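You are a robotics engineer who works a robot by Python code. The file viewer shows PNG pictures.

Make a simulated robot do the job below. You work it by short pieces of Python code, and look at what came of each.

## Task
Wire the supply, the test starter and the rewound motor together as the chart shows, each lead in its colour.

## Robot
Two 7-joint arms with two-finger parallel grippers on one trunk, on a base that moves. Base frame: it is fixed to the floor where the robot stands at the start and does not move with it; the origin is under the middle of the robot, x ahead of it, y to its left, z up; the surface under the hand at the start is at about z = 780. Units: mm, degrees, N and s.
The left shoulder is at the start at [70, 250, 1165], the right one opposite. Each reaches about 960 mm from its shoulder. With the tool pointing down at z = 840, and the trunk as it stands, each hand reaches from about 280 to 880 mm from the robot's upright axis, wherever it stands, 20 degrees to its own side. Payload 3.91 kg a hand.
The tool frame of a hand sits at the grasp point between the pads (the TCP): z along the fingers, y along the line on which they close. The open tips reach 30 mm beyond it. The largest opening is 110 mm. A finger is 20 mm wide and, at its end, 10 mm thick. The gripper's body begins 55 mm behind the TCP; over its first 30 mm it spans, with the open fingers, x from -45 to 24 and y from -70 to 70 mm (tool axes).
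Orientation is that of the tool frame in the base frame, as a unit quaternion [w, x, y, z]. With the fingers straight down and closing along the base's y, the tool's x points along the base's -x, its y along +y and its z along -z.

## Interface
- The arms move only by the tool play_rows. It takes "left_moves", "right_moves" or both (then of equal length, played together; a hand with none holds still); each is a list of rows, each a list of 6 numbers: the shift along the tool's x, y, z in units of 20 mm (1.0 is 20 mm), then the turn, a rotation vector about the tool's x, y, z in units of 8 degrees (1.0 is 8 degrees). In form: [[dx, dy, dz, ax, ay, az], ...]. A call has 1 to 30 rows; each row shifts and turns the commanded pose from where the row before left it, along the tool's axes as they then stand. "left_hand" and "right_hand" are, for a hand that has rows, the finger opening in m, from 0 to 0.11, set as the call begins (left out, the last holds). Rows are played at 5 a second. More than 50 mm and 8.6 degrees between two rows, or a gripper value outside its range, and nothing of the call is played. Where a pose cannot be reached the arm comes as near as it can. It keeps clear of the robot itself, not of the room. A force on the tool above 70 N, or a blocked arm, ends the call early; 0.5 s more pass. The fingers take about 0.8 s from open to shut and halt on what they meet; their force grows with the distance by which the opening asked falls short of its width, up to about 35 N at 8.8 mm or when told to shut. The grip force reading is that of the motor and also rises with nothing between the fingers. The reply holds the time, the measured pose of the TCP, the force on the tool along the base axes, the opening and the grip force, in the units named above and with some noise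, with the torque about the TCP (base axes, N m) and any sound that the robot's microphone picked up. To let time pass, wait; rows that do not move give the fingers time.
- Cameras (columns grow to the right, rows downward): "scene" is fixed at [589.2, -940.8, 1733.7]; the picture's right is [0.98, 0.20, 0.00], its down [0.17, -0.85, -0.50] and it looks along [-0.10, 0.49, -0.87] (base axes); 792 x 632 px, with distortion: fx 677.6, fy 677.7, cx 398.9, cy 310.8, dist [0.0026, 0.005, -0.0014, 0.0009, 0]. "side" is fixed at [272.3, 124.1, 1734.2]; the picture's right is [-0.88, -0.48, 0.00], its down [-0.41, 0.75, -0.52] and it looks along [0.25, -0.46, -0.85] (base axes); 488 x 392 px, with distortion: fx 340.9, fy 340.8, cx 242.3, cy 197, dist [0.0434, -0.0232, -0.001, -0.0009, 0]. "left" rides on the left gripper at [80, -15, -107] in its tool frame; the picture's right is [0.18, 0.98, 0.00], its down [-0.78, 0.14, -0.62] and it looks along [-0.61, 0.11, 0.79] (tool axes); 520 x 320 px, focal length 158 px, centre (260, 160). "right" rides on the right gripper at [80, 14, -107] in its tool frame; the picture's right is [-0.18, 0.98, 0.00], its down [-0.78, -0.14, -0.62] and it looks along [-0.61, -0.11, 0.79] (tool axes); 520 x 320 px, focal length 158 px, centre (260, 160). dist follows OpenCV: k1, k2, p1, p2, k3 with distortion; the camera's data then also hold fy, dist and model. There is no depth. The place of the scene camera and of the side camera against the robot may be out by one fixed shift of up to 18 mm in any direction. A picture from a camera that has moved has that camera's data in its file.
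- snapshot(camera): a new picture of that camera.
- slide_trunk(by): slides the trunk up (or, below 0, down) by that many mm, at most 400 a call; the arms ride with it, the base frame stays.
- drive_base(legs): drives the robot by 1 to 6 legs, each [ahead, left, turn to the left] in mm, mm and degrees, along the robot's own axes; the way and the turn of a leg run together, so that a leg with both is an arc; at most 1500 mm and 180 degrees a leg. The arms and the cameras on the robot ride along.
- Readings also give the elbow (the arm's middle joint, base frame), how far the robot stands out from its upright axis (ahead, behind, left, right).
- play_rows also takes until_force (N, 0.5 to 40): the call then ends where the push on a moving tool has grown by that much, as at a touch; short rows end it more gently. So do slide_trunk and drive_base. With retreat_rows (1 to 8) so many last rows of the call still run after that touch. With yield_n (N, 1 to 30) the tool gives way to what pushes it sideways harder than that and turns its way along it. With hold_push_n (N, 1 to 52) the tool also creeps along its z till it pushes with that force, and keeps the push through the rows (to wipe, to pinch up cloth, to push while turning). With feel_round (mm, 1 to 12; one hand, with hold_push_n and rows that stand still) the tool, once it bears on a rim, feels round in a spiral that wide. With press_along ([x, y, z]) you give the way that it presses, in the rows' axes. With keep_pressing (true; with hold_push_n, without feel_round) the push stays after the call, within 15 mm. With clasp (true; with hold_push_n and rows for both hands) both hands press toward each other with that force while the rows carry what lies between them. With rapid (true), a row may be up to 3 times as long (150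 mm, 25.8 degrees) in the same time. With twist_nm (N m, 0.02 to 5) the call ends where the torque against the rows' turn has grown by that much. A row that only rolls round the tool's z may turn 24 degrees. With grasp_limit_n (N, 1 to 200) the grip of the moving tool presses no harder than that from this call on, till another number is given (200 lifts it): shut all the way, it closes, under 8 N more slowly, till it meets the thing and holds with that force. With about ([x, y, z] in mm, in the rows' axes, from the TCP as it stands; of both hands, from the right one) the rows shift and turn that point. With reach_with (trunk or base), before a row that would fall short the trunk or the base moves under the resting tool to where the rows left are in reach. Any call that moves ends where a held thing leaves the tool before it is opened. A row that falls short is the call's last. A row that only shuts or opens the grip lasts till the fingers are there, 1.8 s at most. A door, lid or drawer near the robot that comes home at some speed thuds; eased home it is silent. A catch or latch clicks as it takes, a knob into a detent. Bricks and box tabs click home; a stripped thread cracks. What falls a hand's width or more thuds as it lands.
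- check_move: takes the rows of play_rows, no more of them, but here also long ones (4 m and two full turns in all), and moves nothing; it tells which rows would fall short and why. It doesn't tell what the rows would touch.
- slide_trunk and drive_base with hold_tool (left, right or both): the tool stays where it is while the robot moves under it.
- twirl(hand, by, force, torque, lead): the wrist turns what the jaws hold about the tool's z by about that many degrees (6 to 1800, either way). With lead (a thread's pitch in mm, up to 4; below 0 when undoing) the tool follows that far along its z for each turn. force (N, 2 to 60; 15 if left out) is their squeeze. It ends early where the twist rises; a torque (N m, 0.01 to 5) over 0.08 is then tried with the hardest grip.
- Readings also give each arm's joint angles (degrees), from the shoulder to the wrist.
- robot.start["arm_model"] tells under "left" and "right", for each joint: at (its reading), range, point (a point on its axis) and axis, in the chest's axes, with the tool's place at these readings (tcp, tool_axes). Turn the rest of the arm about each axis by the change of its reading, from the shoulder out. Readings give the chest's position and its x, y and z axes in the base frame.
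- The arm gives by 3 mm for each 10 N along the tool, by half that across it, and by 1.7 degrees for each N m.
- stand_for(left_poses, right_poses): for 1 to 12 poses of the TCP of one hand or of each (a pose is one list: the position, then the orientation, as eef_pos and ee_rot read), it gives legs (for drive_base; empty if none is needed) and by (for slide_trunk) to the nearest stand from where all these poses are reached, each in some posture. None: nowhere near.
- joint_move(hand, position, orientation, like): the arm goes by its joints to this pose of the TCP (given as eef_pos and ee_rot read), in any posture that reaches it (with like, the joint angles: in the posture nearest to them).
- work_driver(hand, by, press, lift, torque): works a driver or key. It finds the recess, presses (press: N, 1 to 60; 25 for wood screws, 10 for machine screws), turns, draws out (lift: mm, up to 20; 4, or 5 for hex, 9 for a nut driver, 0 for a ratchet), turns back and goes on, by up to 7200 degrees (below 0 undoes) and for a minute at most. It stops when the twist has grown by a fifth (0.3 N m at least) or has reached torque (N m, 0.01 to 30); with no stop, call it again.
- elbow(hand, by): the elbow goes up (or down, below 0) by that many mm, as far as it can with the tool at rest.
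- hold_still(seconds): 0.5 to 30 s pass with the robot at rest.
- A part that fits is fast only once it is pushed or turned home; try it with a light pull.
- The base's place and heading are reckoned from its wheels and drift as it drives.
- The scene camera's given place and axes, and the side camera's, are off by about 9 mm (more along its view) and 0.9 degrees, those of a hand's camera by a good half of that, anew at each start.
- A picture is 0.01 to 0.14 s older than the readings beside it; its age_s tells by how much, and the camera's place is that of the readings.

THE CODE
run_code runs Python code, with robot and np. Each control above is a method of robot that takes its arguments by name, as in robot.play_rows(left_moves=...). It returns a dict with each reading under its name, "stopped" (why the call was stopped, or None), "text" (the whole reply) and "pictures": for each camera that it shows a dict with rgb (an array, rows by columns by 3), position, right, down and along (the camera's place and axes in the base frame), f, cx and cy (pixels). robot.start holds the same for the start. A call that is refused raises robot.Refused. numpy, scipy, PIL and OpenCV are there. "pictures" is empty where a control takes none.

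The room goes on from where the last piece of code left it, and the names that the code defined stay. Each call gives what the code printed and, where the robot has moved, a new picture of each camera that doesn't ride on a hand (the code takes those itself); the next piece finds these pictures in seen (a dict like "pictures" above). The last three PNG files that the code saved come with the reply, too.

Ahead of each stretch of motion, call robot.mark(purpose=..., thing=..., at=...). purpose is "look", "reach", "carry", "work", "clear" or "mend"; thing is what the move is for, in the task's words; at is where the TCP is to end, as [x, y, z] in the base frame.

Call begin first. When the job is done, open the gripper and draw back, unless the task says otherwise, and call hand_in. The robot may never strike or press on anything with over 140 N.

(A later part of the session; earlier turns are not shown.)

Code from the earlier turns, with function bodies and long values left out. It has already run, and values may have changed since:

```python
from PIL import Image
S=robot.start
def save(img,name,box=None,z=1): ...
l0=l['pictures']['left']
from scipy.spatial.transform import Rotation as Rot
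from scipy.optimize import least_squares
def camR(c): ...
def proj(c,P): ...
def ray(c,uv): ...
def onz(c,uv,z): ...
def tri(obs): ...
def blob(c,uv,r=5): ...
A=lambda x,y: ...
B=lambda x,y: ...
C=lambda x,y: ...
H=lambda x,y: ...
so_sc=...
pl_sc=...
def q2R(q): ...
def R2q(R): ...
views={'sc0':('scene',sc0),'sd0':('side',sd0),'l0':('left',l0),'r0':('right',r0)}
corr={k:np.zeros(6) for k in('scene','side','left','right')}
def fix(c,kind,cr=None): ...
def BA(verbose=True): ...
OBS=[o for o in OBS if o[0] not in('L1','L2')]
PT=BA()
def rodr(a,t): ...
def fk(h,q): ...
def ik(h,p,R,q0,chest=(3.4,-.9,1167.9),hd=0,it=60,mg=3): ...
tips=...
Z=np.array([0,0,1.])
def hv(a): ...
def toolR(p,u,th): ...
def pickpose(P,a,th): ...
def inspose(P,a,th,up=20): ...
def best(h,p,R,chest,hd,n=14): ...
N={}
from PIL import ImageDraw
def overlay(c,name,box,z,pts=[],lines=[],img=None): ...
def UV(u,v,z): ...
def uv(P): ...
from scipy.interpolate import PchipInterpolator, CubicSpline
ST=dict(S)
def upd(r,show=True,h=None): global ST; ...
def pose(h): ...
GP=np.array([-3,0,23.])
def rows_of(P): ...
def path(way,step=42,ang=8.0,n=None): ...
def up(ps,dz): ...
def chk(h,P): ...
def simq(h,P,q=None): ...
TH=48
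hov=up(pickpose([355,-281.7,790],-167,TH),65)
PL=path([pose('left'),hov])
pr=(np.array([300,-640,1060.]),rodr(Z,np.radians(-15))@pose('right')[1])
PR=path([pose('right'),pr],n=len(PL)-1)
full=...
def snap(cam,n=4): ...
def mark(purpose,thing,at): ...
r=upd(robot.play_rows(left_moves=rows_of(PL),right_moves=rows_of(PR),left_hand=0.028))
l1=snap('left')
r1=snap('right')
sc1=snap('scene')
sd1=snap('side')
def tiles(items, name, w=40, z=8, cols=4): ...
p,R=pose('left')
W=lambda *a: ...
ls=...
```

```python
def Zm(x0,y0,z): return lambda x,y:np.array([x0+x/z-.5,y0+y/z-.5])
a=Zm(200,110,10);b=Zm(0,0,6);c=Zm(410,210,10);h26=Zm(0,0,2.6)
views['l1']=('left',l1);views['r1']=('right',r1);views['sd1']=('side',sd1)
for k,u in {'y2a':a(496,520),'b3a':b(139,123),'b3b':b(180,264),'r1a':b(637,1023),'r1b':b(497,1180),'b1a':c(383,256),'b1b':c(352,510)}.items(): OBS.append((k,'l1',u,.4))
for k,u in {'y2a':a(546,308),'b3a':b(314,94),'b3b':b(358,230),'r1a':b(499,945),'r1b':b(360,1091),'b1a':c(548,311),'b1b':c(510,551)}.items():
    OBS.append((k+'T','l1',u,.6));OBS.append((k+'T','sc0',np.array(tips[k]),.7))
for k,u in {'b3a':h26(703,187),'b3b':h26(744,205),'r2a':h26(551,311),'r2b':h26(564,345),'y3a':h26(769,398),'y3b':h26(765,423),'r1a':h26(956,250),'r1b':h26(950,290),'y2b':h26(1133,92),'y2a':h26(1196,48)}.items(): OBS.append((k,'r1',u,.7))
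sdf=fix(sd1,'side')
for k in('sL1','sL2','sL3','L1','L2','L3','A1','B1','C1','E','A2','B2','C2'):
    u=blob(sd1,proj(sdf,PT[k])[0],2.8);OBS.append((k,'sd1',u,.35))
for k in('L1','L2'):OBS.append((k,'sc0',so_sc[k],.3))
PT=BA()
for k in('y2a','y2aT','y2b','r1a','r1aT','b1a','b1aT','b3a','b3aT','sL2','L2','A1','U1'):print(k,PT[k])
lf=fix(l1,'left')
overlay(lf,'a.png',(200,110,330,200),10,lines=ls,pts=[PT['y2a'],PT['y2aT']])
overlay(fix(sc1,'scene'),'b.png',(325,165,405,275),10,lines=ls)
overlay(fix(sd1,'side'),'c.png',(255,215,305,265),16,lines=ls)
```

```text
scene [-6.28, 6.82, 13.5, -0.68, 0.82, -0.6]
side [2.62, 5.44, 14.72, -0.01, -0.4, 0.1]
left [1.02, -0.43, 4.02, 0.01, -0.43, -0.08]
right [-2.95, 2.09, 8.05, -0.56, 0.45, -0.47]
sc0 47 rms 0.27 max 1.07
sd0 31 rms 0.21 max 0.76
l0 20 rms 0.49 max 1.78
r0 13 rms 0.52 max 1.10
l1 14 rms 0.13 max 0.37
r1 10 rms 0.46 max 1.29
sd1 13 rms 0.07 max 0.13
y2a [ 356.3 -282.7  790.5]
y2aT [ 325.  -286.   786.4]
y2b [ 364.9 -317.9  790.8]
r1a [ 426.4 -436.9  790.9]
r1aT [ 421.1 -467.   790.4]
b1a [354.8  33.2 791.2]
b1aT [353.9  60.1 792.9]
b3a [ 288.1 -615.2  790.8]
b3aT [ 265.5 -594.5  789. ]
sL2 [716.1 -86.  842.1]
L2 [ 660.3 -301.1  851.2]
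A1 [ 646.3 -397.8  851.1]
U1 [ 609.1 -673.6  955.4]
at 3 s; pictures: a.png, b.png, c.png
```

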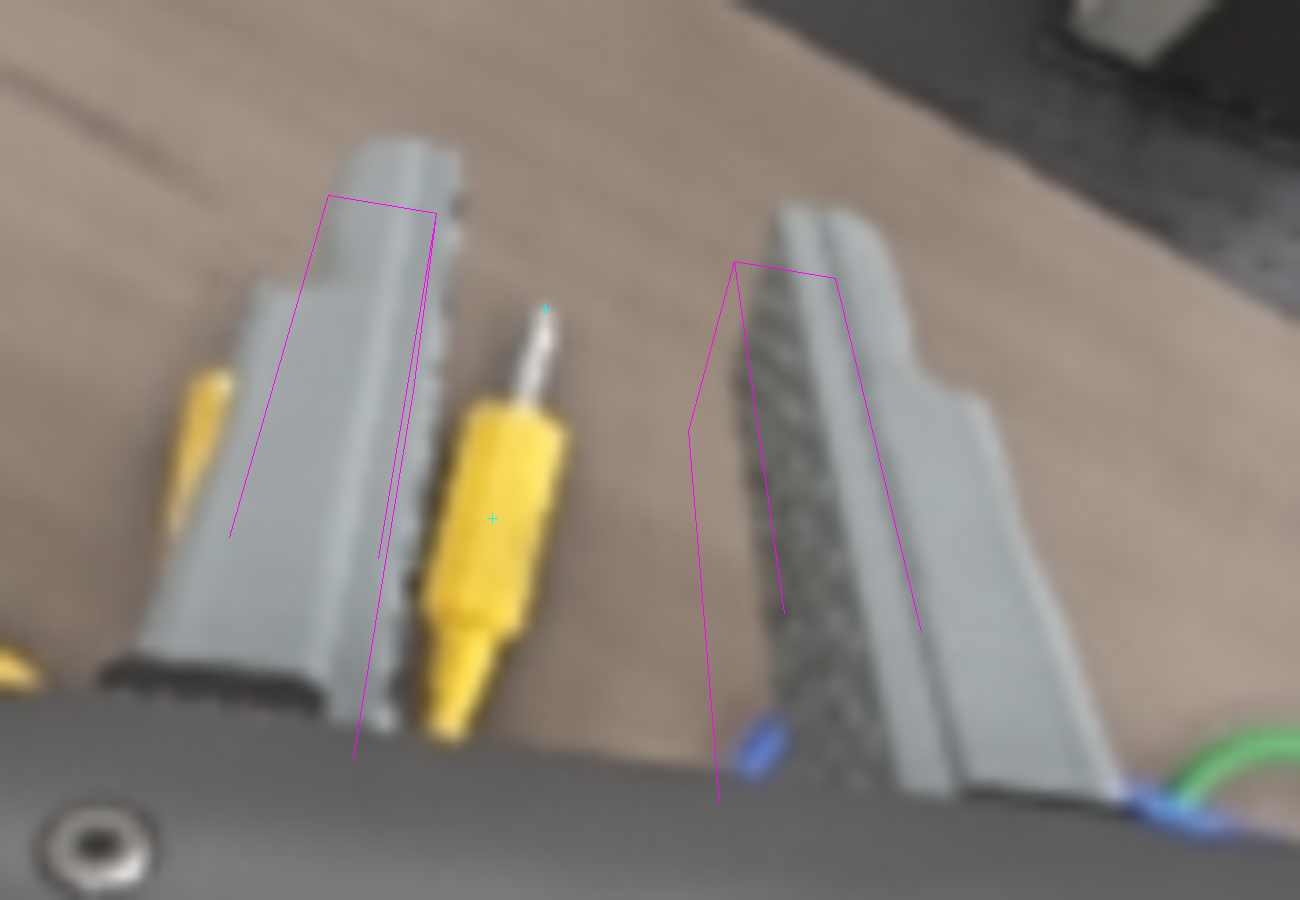

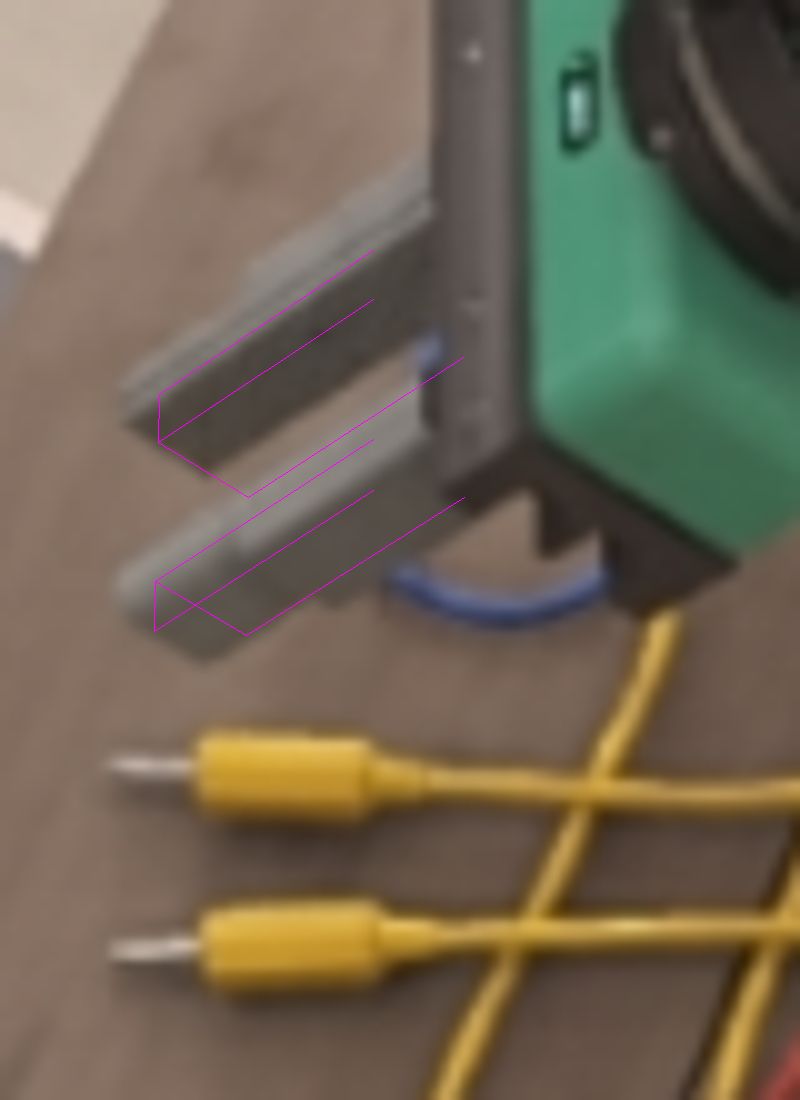

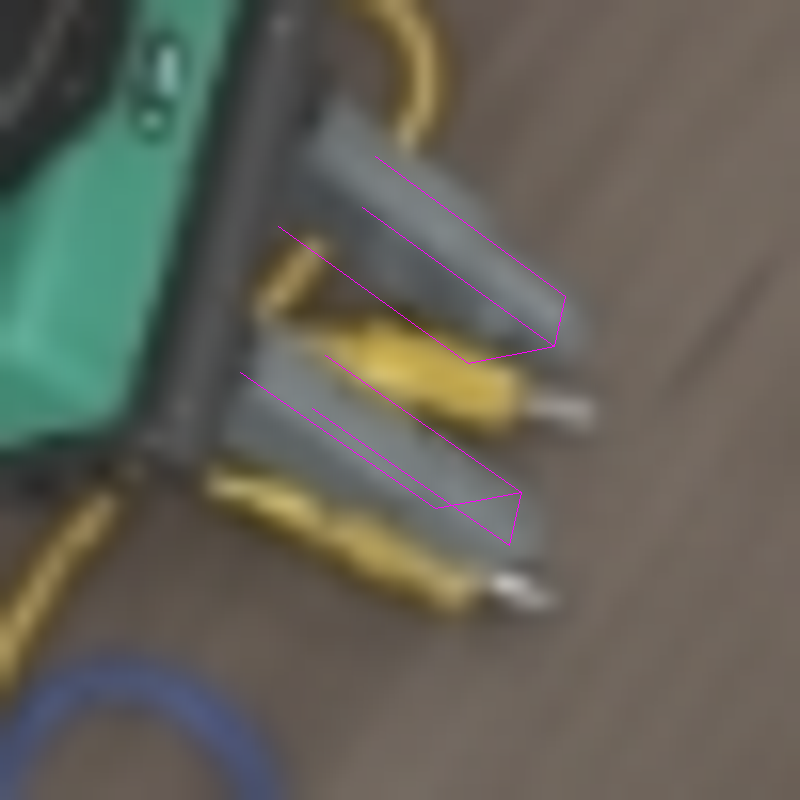

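```python
def fl(p,R,o):
    W=lambda *a:p+R@np.array(a,float)
    return [[W(10,s*o/2,-20),W(10,s*o/2,30),W(10,s*(o/2+10),30),W(10,s*(o/2+10),-20)] for s in(1,-1)]+[[W(10,s*o/2,30),W(-10,s*o/2,30),W(-10,s*o/2,-20)] for s in(1,-1)]
pr0=(np.array(S['right_eef_pos']),q2R(S['right_ee_rot']));pl0=(np.array(S['left_eef_pos']),q2R(S['left_ee_rot']))
pr1=pose('right');pl1=pose('left')
overlay(r1,'a.png',(170,100,370,190),7,lines=fl(*pr1,109.9))
overlay(l0,'b.png',(160,100,360,190),7,lines=fl(*pl0,109.7),img=N['left'])
i1=overlay(fix(sc1,'scene'),None,(135,345,205,415),10,lines=fl(*pr1,109.9))
i2=overlay(fix(sd1,'side'),None,(335,95,385,145),14,lines=fl(*pr1,109.9))
def hcat(ims,name):
    im=Image.new('RGB',(sum(i.width for i in ims),max(i.height for i in ims)));x=0
    for i in ims: im.paste(i,(x,0));x+=i.width
    im.save(name)
hcat([i1,i2],'c.png')
```

```text
at 3 s; pictures: a.png, b.png, c.png
```

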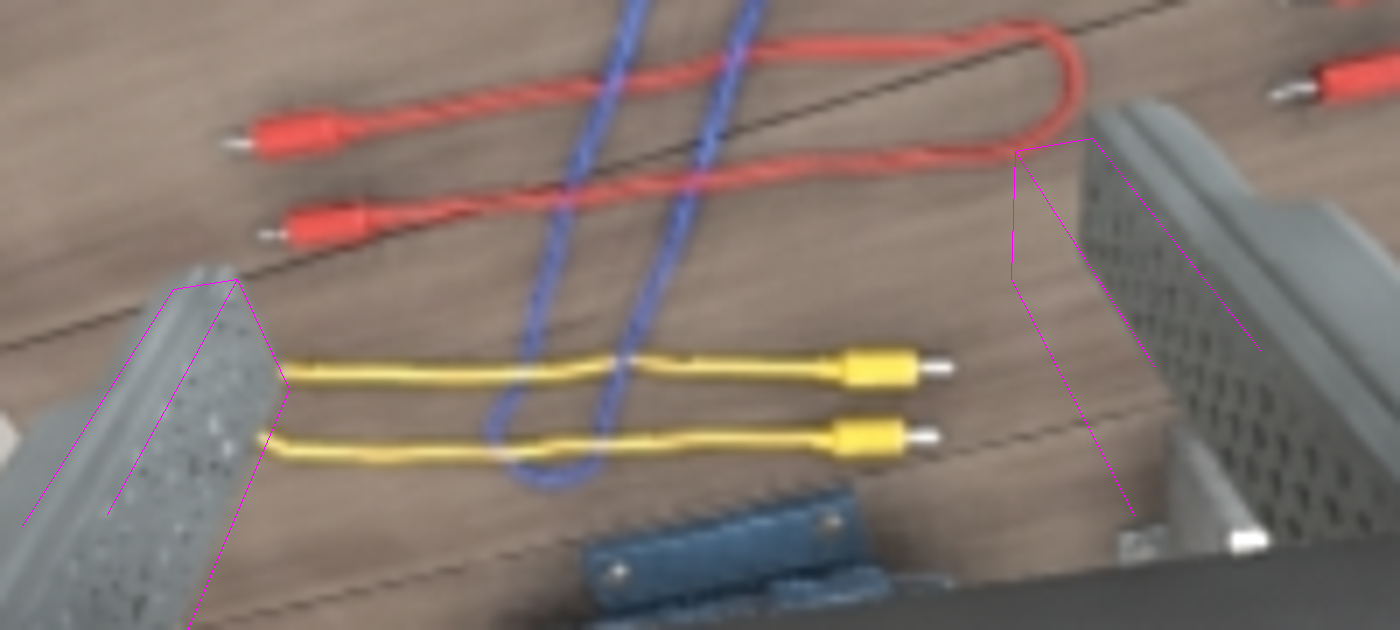

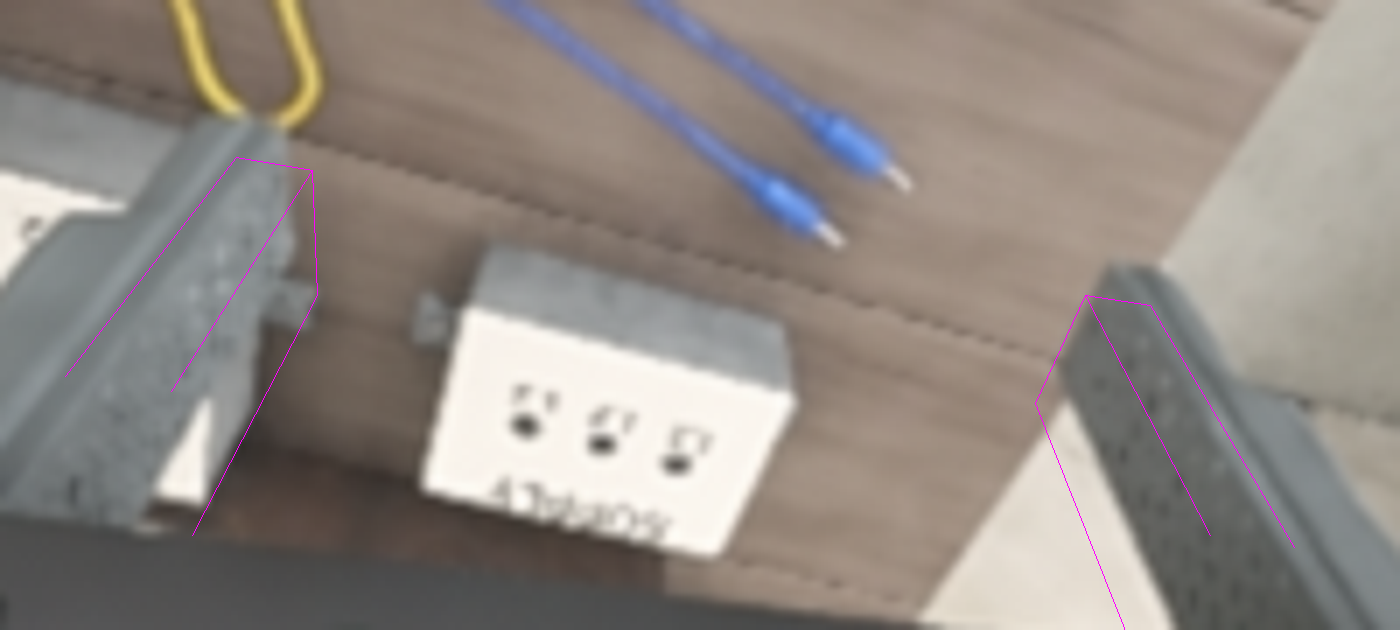

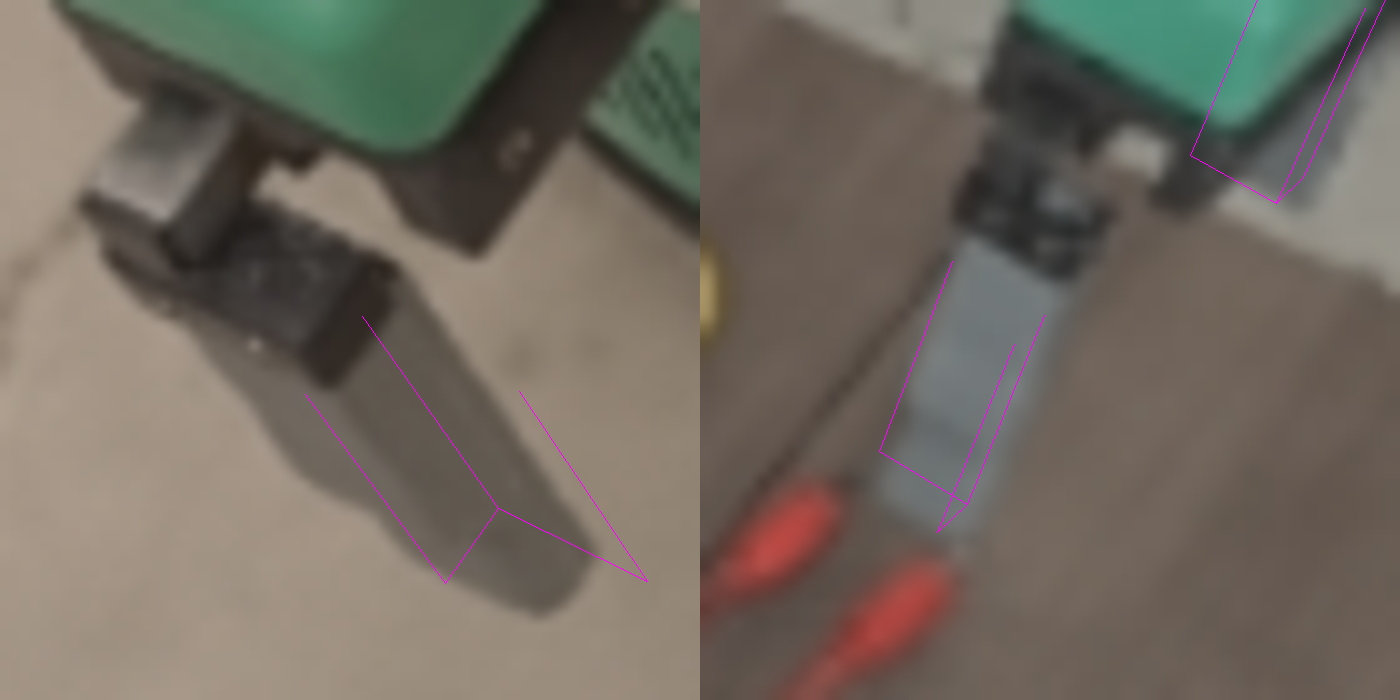

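```python
FOBS=[]  # view, tool pose, side, x sign, opening, pixel
zr=Zm(170,100,7);zl=Zm(160,100,7);zs=Zm(325,165,10);zt=Zm(135,345,10)
FOBS+=[('r1',pr1,-1,1,109.9,zr(232,267)),('r1',pr1,-1,-1,109.9,zr(284,378)),('r1',pr1,1,1,109.9,zr(1087,112)),('r1',pr1,1,-1,109.9,zr(1082,245)),
('l0',pl0,-1,1,109.7,zl(283,128)),('l0',pl0,-1,-1,109.7,zl(294,250)),('l0',pl0,1,1,109.7,zl(1110,263)),('l0',pl0,1,-1,109.7,zl(1060,368)),
('l1',pl1,-1,1,28.4,a(465,148)),('l1',pl1,1,1,28.4,a(780,205)),('l1',pl1,1,-1,28.4,a(731,375)),
('sc0',pl1,1,1,28.4,zs(120,420)),('sc0',pl1,1,-1,28.4,zs(205,474)),('sc0',pr1,-1,-1,109.9,zt(597,550))]
# sockets: rigid layouts (bench frame) ; unknown box origin, common heading and scale
LAY={'sup':{'sL1':(0,34),'sL2':(0,0),'sL3':(0,-34)},
'st':{'L1':(0,132),'L2':(0,98),'L3':(0,64),'A1':(0,0),'B1':(0,-34),'C1':(0,-68),'E':(0,-112),'A2':(57,0),'B2':(57,-34),'C2':(57,-68)},
'mot':{'U1':(0,0),'V1':(0,-34),'W1':(0,-68),'mE':(0,-102),'W2':(53,0),'U2':(53,-34),'V2':(53,-68)}}
FING=np.zeros(4);EXTRA=[];VOFF={}
def BA(verbose=True,fs=(2,2,.7,.7)):
    global FING
    names=sorted({o[0] for o in OBS});kinds=list(corr)
    P0=[PT[n] if n in PT else tri([(fix(views[v][1],views[v][0]),uv) for k,v,uv,s in OBS if k==n])[0] for n in names]
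    ix={n:i for i,n in enumerate(names)};vn=[v for v in views if views[v][0] in('left','right')];nv=len(vn)
    byv={v:[o for o in OBS if o[1]==v] for v in views}
    groups=[[n for n in g if n in ix] for g in([k for k in pl_sc]+[k+'T' for k in pl_sc],*LAY.values())]
    def res(x,det=False):
        cr={k:x[6*i:6*i+6] for i,k in enumerate(kinds)};F=x[24:28];V=x[28:28+6*nv].reshape(-1,6);P=x[28+6*nv:].reshape(-1,3);r=[];D={};cs={}
        for v,oo in byv.items():
            c=cs[v]=fix(views[v][1],views[v][0],cr)
            if not oo: continue
            if v in vn: c=fix(c,0,{0:V[vn.index(v)]})
            e=proj(c,P[[ix[o[0]] for o in oo]])-np.array([o[2] for o in oo]);D[v]=e
            r.append((e/np.array([o[3] for o in oo])[:,None]).ravel())
        e=np.array([proj(cs[v],p+R@np.array([F[0]+sx*(10+F[2]),s*(o/2+F[3]),30+F[1]]))[0]-u for v,(p,R),s,sx,o,u in FOBS]);D['fing']=e;r.append(e.ravel()/.7)
        r.append(F/fs);r.append((V/[.4,.4,.4,.1,.1,.1]).ravel())
        for k in kinds: r.append(cr[k]/(np.r_[10,10,14,.6,.6,.6] if k in('scene','side') else np.r_[3,3,5,.35,.35,.35]))
        for g in groups:
            z=P[[ix[n] for n in g],2];r.append((z-z.mean())/0.4)
        for n,ax,val,s in EXTRA: r.append([(P[ix[n],ax]-val)/s])
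        return D if det else np.concatenate(r)
    s=least_squares(res,np.r_[np.concatenate([corr[k] for k in kinds]),FING,np.concatenate([VOFF.get(v,np.zeros(6)) for v in vn]),np.ravel(P0)],loss='soft_l1',f_scale=2,max_nfev=25)
    for i,k in enumerate(kinds): corr[k]=s.x[6*i:6*i+6]
    FING=s.x[24:28]
    for i,v in enumerate(vn): VOFF[v]=s.x[28+6*i:34+6*i]
    out={n:s.x[28+6*nv:].reshape(-1,3)[i] for n,i in ix.items()}
    if verbose:
        for k in kinds: print(k,np.round(corr[k],2).tolist())
        print('finger',FING,'cost',round(s.cost,1),' '.join('%s:%.2f/%.1f'%(v,np.sqrt((e**2).mean()),abs(e).max()) for v,e in res(s.x,True).items()))
    return out
for fs in((.3,.3,.5,.5),(4,4,1,1)):
    PT=BA(fs=fs)
    for k in('y2a','y2aT','y2b','sL2','L2','A1','U1'):print(k,PT[k],end='; ')
    print()
```

```text
scene [-2.1, 9.38, 10.96, -0.61, 0.73, -0.68]
side [-0.12, 2.5, 14.04, 0.08, -0.27, -0.01]
left [-2.25, 4.68, 7.05, -0.0, -0.57, -0.19]
right [-3.18, 1.81, 13.11, -0.24, 0.4, -0.59]
finger [ 0.1 -0.  -0.6  0.7] cost 46.7 sc0:0.29/1.0 sd0:0.19/0.7 l0:0.37/1.3 r0:0.42/0.8 l1:0.17/0.4 r1:0.25/0.5 sd1:0.06/0.1 fing:0.44/1.3
y2a [ 361.4 -283.2  785.7]; y2aT [ 331.4 -287.2  785.7]; y2b [ 370.3 -318.   785.8]; sL2 [724.  -85.9 838.1]; L2 [ 667.4 -302.   847.7]; A1 [ 653.1 -399.1  847.6]; U1 [ 615.2 -675.8  952.3]; 
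scene [-4.21, 8.53, 11.93, -0.62, 0.72, -0.72]
side [0.66, 2.81, 14.57, 0.07, -0.33, -0.04]
left [-1.71, 2.93, 6.15, 0.02, -0.53, -0.2]
right [-3.61, 0.07, 11.38, -0.15, 0.4, -0.64]
finger [ 2.5 -0.3 -0.7  0.6] cost 43.7 sc0:0.28/0.9 sd0:0.20/0.7 l0:0.37/1.4 r0:0.43/0.8 l1:0.17/0.4 r1:0.27/0.6 sd1:0.07/0.1 fing:0.43/1.0
y2a [ 359.8 -283.4  787.1]; y2aT [ 329.8 -287.3  787.1]; y2b [ 368.5 -318.2  787.2]; sL2 [721.8 -86.5 839.2]; L2 [ 665.2 -302.2  848.7]; A1 [ 650.9 -399.1  848.7]; U1 [ 612.8 -675.4  953.2];
at 3 s; pictures: none, as the robot has not moved
```

```python
PT=BA(False,fs=(.7,.7,.5,.5))
GP=np.array([-5.5,0,26.])
def gp(th): return np.array([-10+5.7*np.sin(np.radians(th)),0,30-5.7*np.cos(np.radians(th))])
def pickpose(P,a,th,back=4.5):
    R=toolR(hv(a),Z,th);return np.array(P)-hv(a)*back-R@gp(th),R
def play(h,P,o=None,show=True,pad=0,**kw):
    k={h+'_moves':rows_of(P)+[[0]*6]*pad}
    if o is not None:k[h+'_hand']=o/1000
    return upd(robot.play_rows(**k,**kw),show,h)
def line(p0,p1,n):
    rv=Rot.from_matrix(p0[1].T@p1[1]).as_rotvec()
    return [(p0[0]+(p1[0]-p0[0])*t,p0[1]@Rot.from_rotvec(rv*t).as_matrix()) for t in np.linspace(0,1,n+1)]
d=PT['y2aT']-PT['y2a'];ang=np.degrees(np.arctan2(d[1],d[0]));print(PT['y2a'],ang)
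g=pickpose(PT['y2a'],-171,TH)
mark('reach','first plug of the yellow lead for L2',g[0])
r=play('left',path([pose('left'),up(g,7)],step=25))
print('aim',up(g,7)[0])
l2=snap('left');pl2=pose('left')
overlay(fix(l2,'left'),'a.png',(200,100,330,200),9,lines=fl(*pl2,28.4),pts=[PT[k] for k in('y2a','y2aT','y2b')])
save(l2,'b.png',z=2.6)
```

```text
[ 361.1 -283.3  786. ] -172.40415472989184
left t 4.5 p [380.2, -278.9, 815.5] F [0.1, 0.2, 0.3] open 28.4 grip 0.1 q [62, -20, -88, 52, -70, 91, -100]
{"left joints allow a turn about the tool's z of": [70.0, -280.0]}
aim [ 380.9 -280.1  814.8]
at 4 s; pictures: scene, side, a.png, b.png
```

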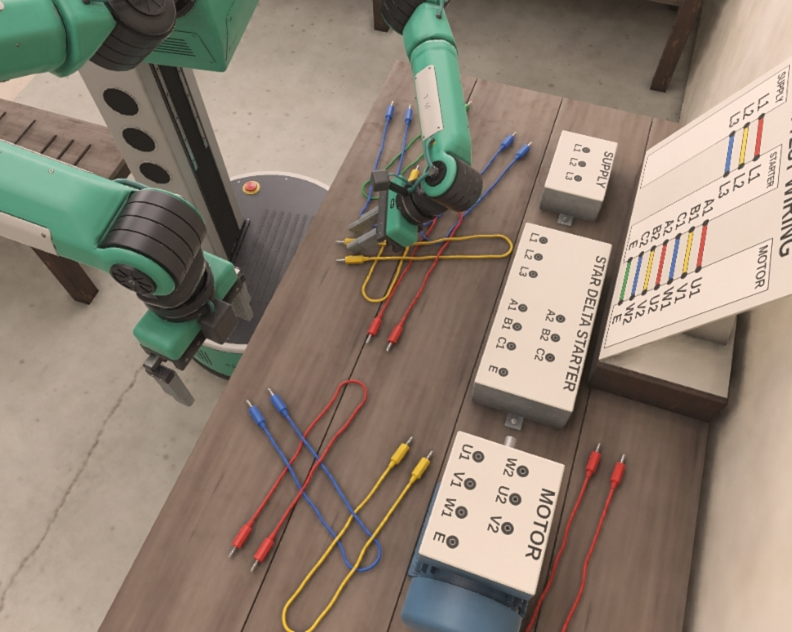

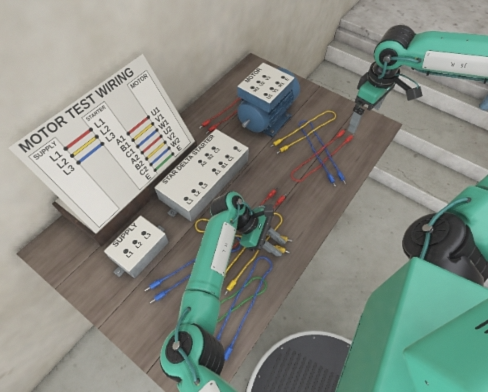

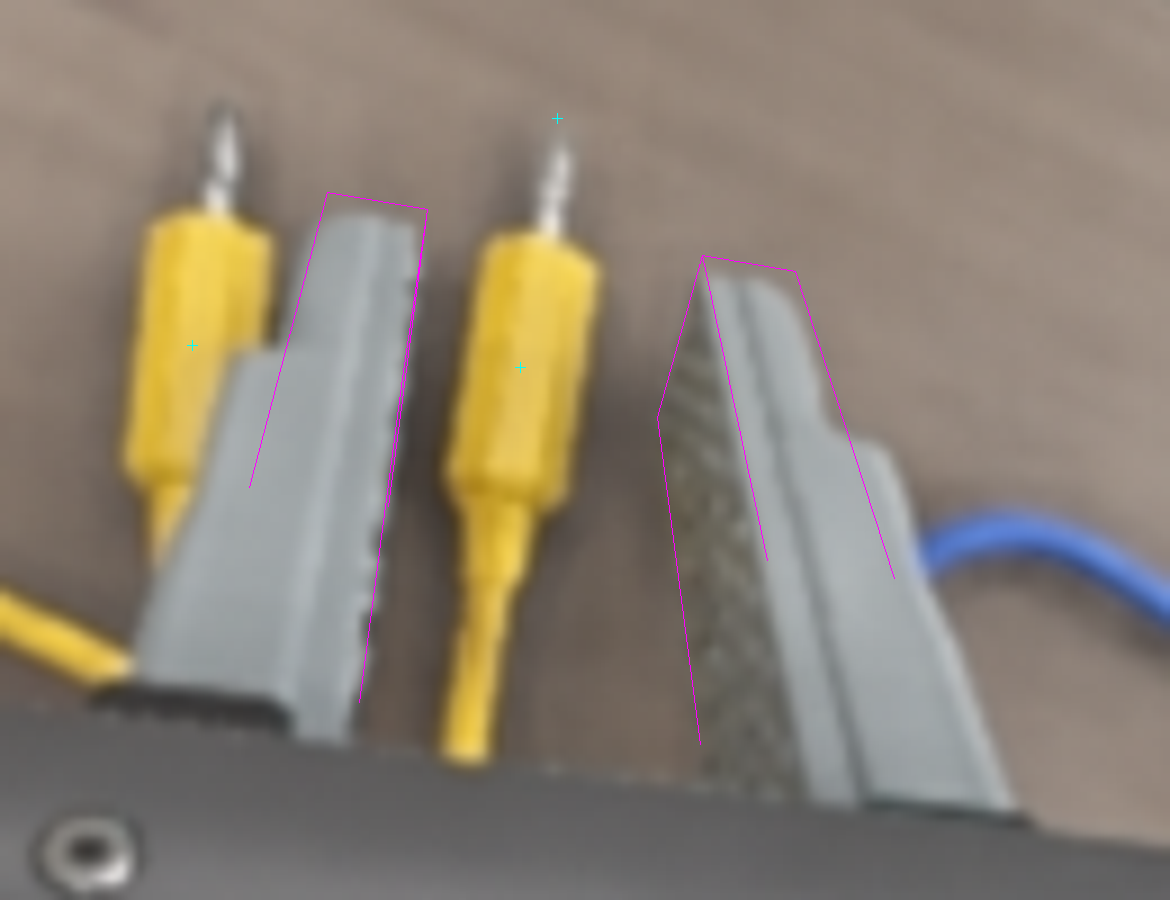

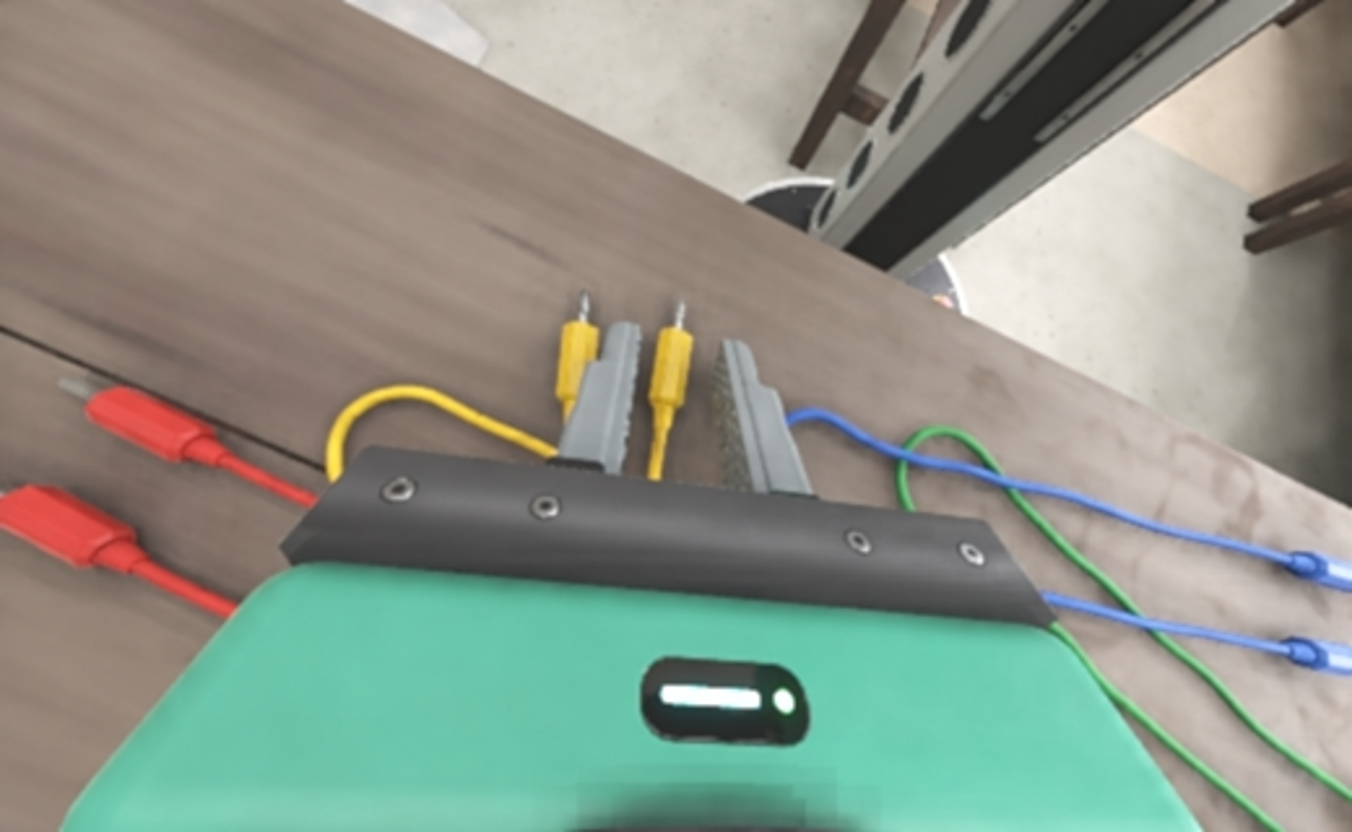

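```python
p0=pose('left');tgt=up(g,-4)
P=line(p0,tgt,9)
r=play('left',P,until_force=2.0);print(r['text'][:300])
p,R=pose('left');print('corner A',p+R@[-10,0,30])
```

```text
left t 6.5 p [381.3, -279.8, 809.1] F [-0.3, -0.1, -0.7] open 28.4 grip 0.0 q [62, -21, -88, 50, -71, 91, -101]
STOPPED: stopped in row 8 (left hand): the force on the tool changed by as much as was asked; the commanded pose now lies on the row's line, as far along as the tool got
{"left joints allow a turn about the tool's z of": [20.0, -280.0], 'stopped in row 8 (left hand)': "the force on the tool changed by as much as was asked; the commanded pose now lies on the row's line, as far along as the tool got"}
time_s: 6.5
left_eef_pos: [381.3, -279.8, 809.1]
left_ee_rot: [-0.405, -0.072, 0.911, -0.032]
left_ft_force: [-0.3, -0.1, -0.7]
left_ft_torque: [0.01, -0.01, -0.01]
left_opening: 28.4
left_grasp_force: 0.0
left_joint angles: [61.8, -20.9, -88.2, 50.4, -70.8, 91.0, -101.1]
left_elbow: [392.4, 89.3, 9
corner A [ 365.9 -282.2  781.6]
at 7 s; pictures: scene, side
```

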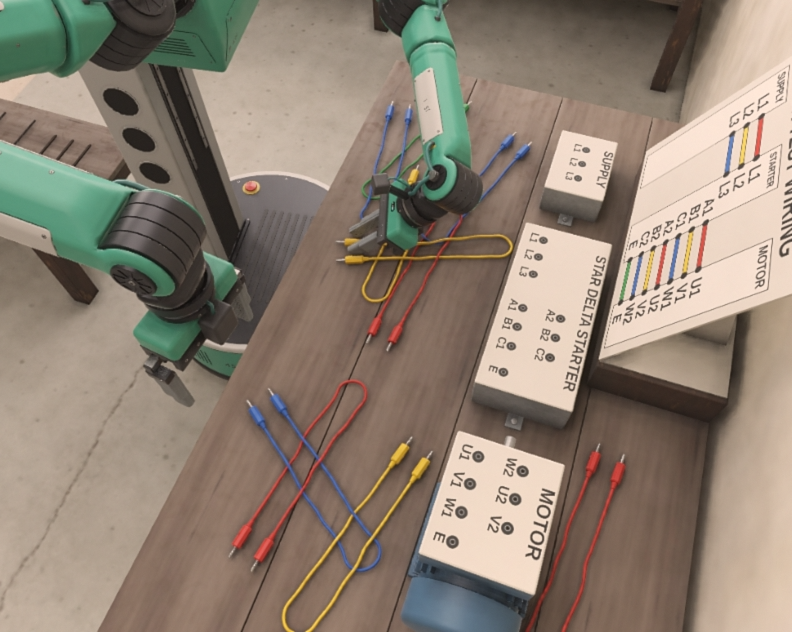

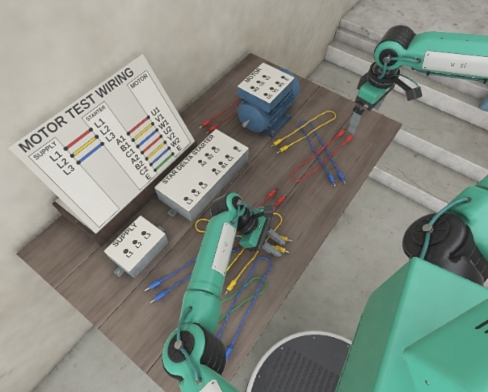

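```python
l3=snap('left');pl3=pose('left')
r=upd(robot.play_rows(left_moves=[[0]*6],left_hand=0.0),h='left')
l4=snap('left');pl4=pose('left');sc=snap('scene')
i1=overlay(fix(l3,'left'),None,(225,100,295,190),9,pts=[PT[k] for k in('y2a','y2aT')])
i2=overlay(fix(l4,'left'),None,(225,100,295,190),9,pts=[PT[k] for k in('y2a','y2aT')])
hcat([i1,i2],'a.png');save(sc,'b.png',(325,205,405,275),10)
```

```text
left t 7.1 p [381.6, -279.9, 809.1] F [0.1, 0.2, 0.6] open 11.4 grip 35.0 q [62, -21, -88, 50, -71, 91, -101]
{'left_mean force': [-0.23, -0.17, 0.33], 'right_mean force': [0.04, 0.3, -0.16], "left joints allow a turn about the tool's z of": [20.0, -280.0]}
at 7 s; pictures: scene, side, a.png, b.png
```

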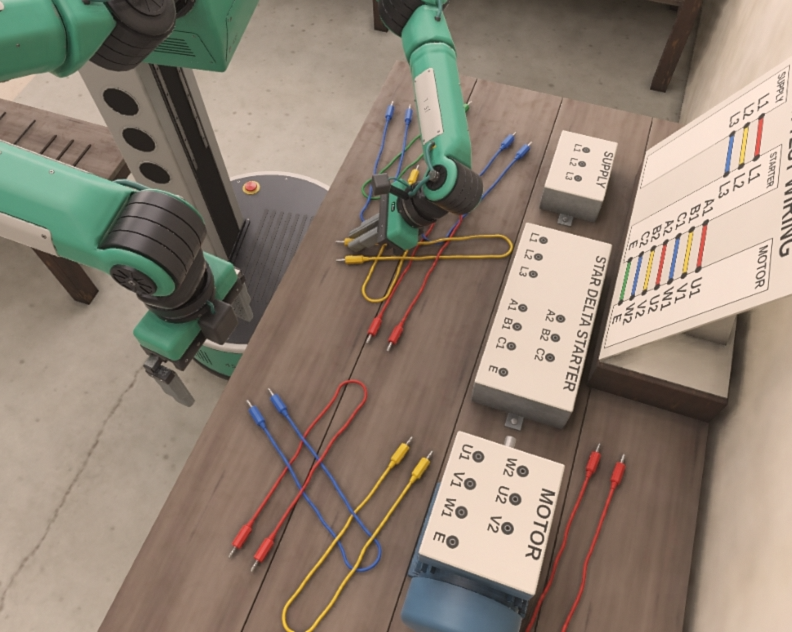

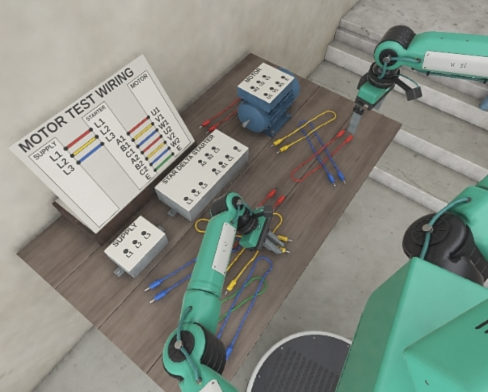

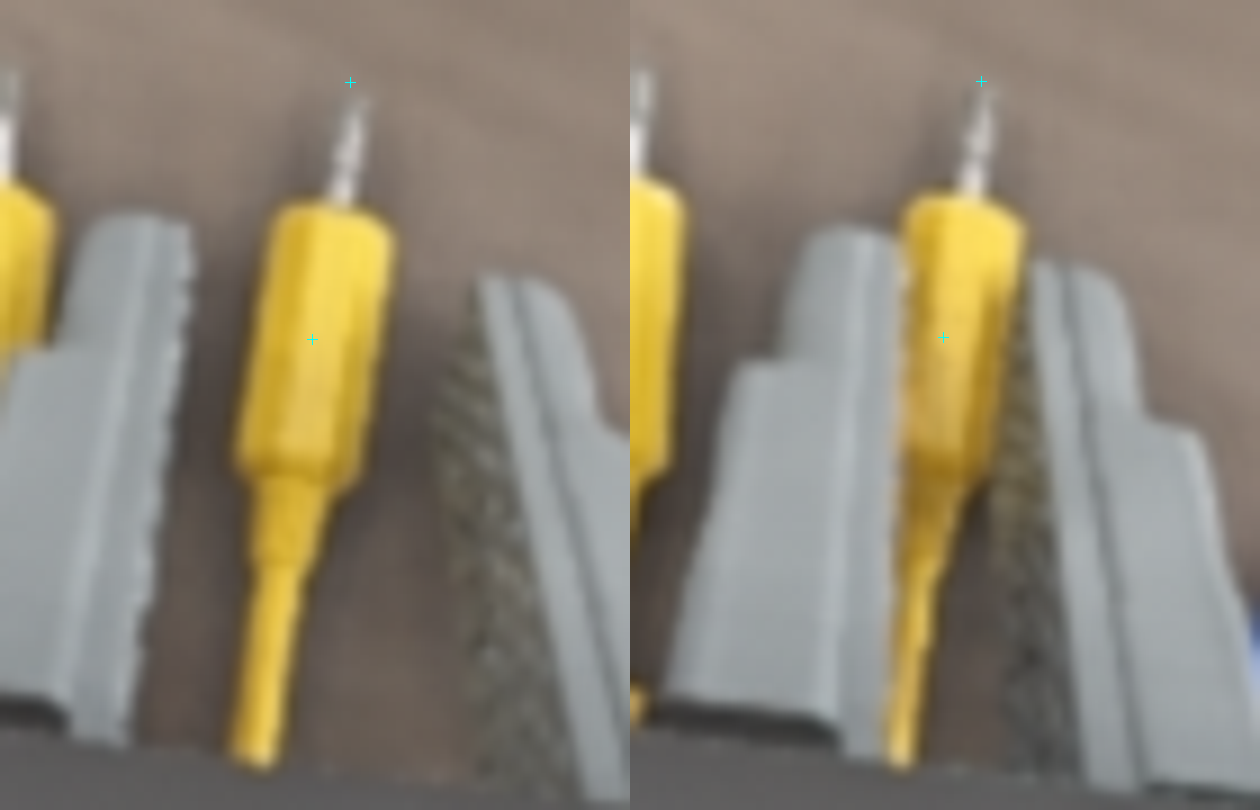

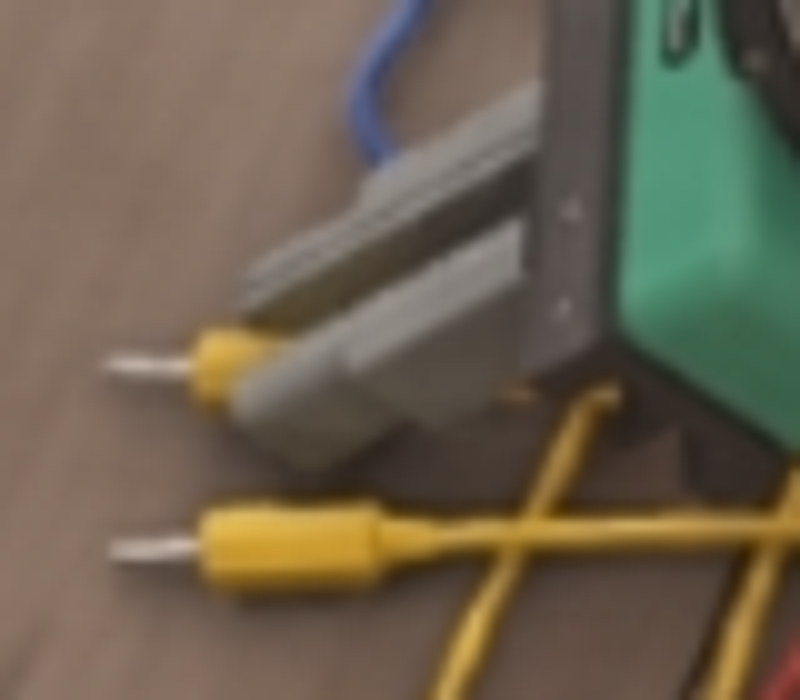

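```python
HOLD={}
def sethold(h,c,ps,tip_px,th,z=787.3):
    T=onz(fix(c,h),tip_px,z);t=ps[1].T@(T-ps[0]);HOLD[h]=dict(tip=t,th=th);print('tip in tool',t)
def inspose(h,P,a,dz):
    R=toolR(-Z,hv(a),HOLD[h]['th']);return np.array(P)+Z*dz-R@HOLD[h]['tip'],R
def tipw(h): p,R=pose(h);return p+R@HOLD[h]['tip']
def slerp(R0,R1,t): return R0@Rot.from_rotvec(Rot.from_matrix(R0.T@R1).as_rotvec()*t).as_matrix()
def via(G,R): return np.array(G,float)-R@GP,R
sethold('left',l4,pl4,(263.9,109.3),48)
p0=pose('left');G0=p0[0]+p0[1]@GP
hv1=inspose('left',PT['sL2'],168,32);G1=hv1[0]+hv1[1]@GP
way=[p0,via(G0+[8,5,50],slerp(p0[1],hv1[1],.03)),via(G0*.55+G1*.45+[0,0,95],slerp(p0[1],hv1[1],.55)),via(G1+[-35,-15,30],slerp(p0[1],hv1[1],.95)),hv1]
P=path(way);chk('left',P)
mark('carry','yellow lead to supply L2',inspose('left',PT['sL2'],168,-15)[0])
r=play('left',P);print('tip',tipw('left'))
l5=snap('left');pl5=pose('left');sc=snap('scene');sd=snap('side')
overlay(fix(l5,'left'),'a.png',(190,40,340,200),7,pts=[PT[k] for k in('sL1','sL2','sL3')]+[tipw('left')])
save(l5,'b.png',z=2.6)
p,R=pose('left');T=tipw('left')
hcat([overlay(fix(sc,'scene'),None,(530,90,630,200),7,lines=[[T,T+Z*45]]),overlay(fix(sd,'side'),None,(100,205,170,282),10,lines=[[T,T+Z*45]])],'c.png')
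```

```text
tip in tool [17.1  1.  51.4]
15 rows: every row is in reach
left t 10.8 p [700.6, -80.5, 918.5] F [0.3, 0.0, 0.0] open 11.4 grip 35.0 q [89, 9, -104, 84, -133, 62, -100]
{"left joints allow a turn about the tool's z of": [100.0, -300.0]}
tip [722.  -84.  868.8]
at 11 s; pictures: scene, side, a.png, b.png, c.png
```

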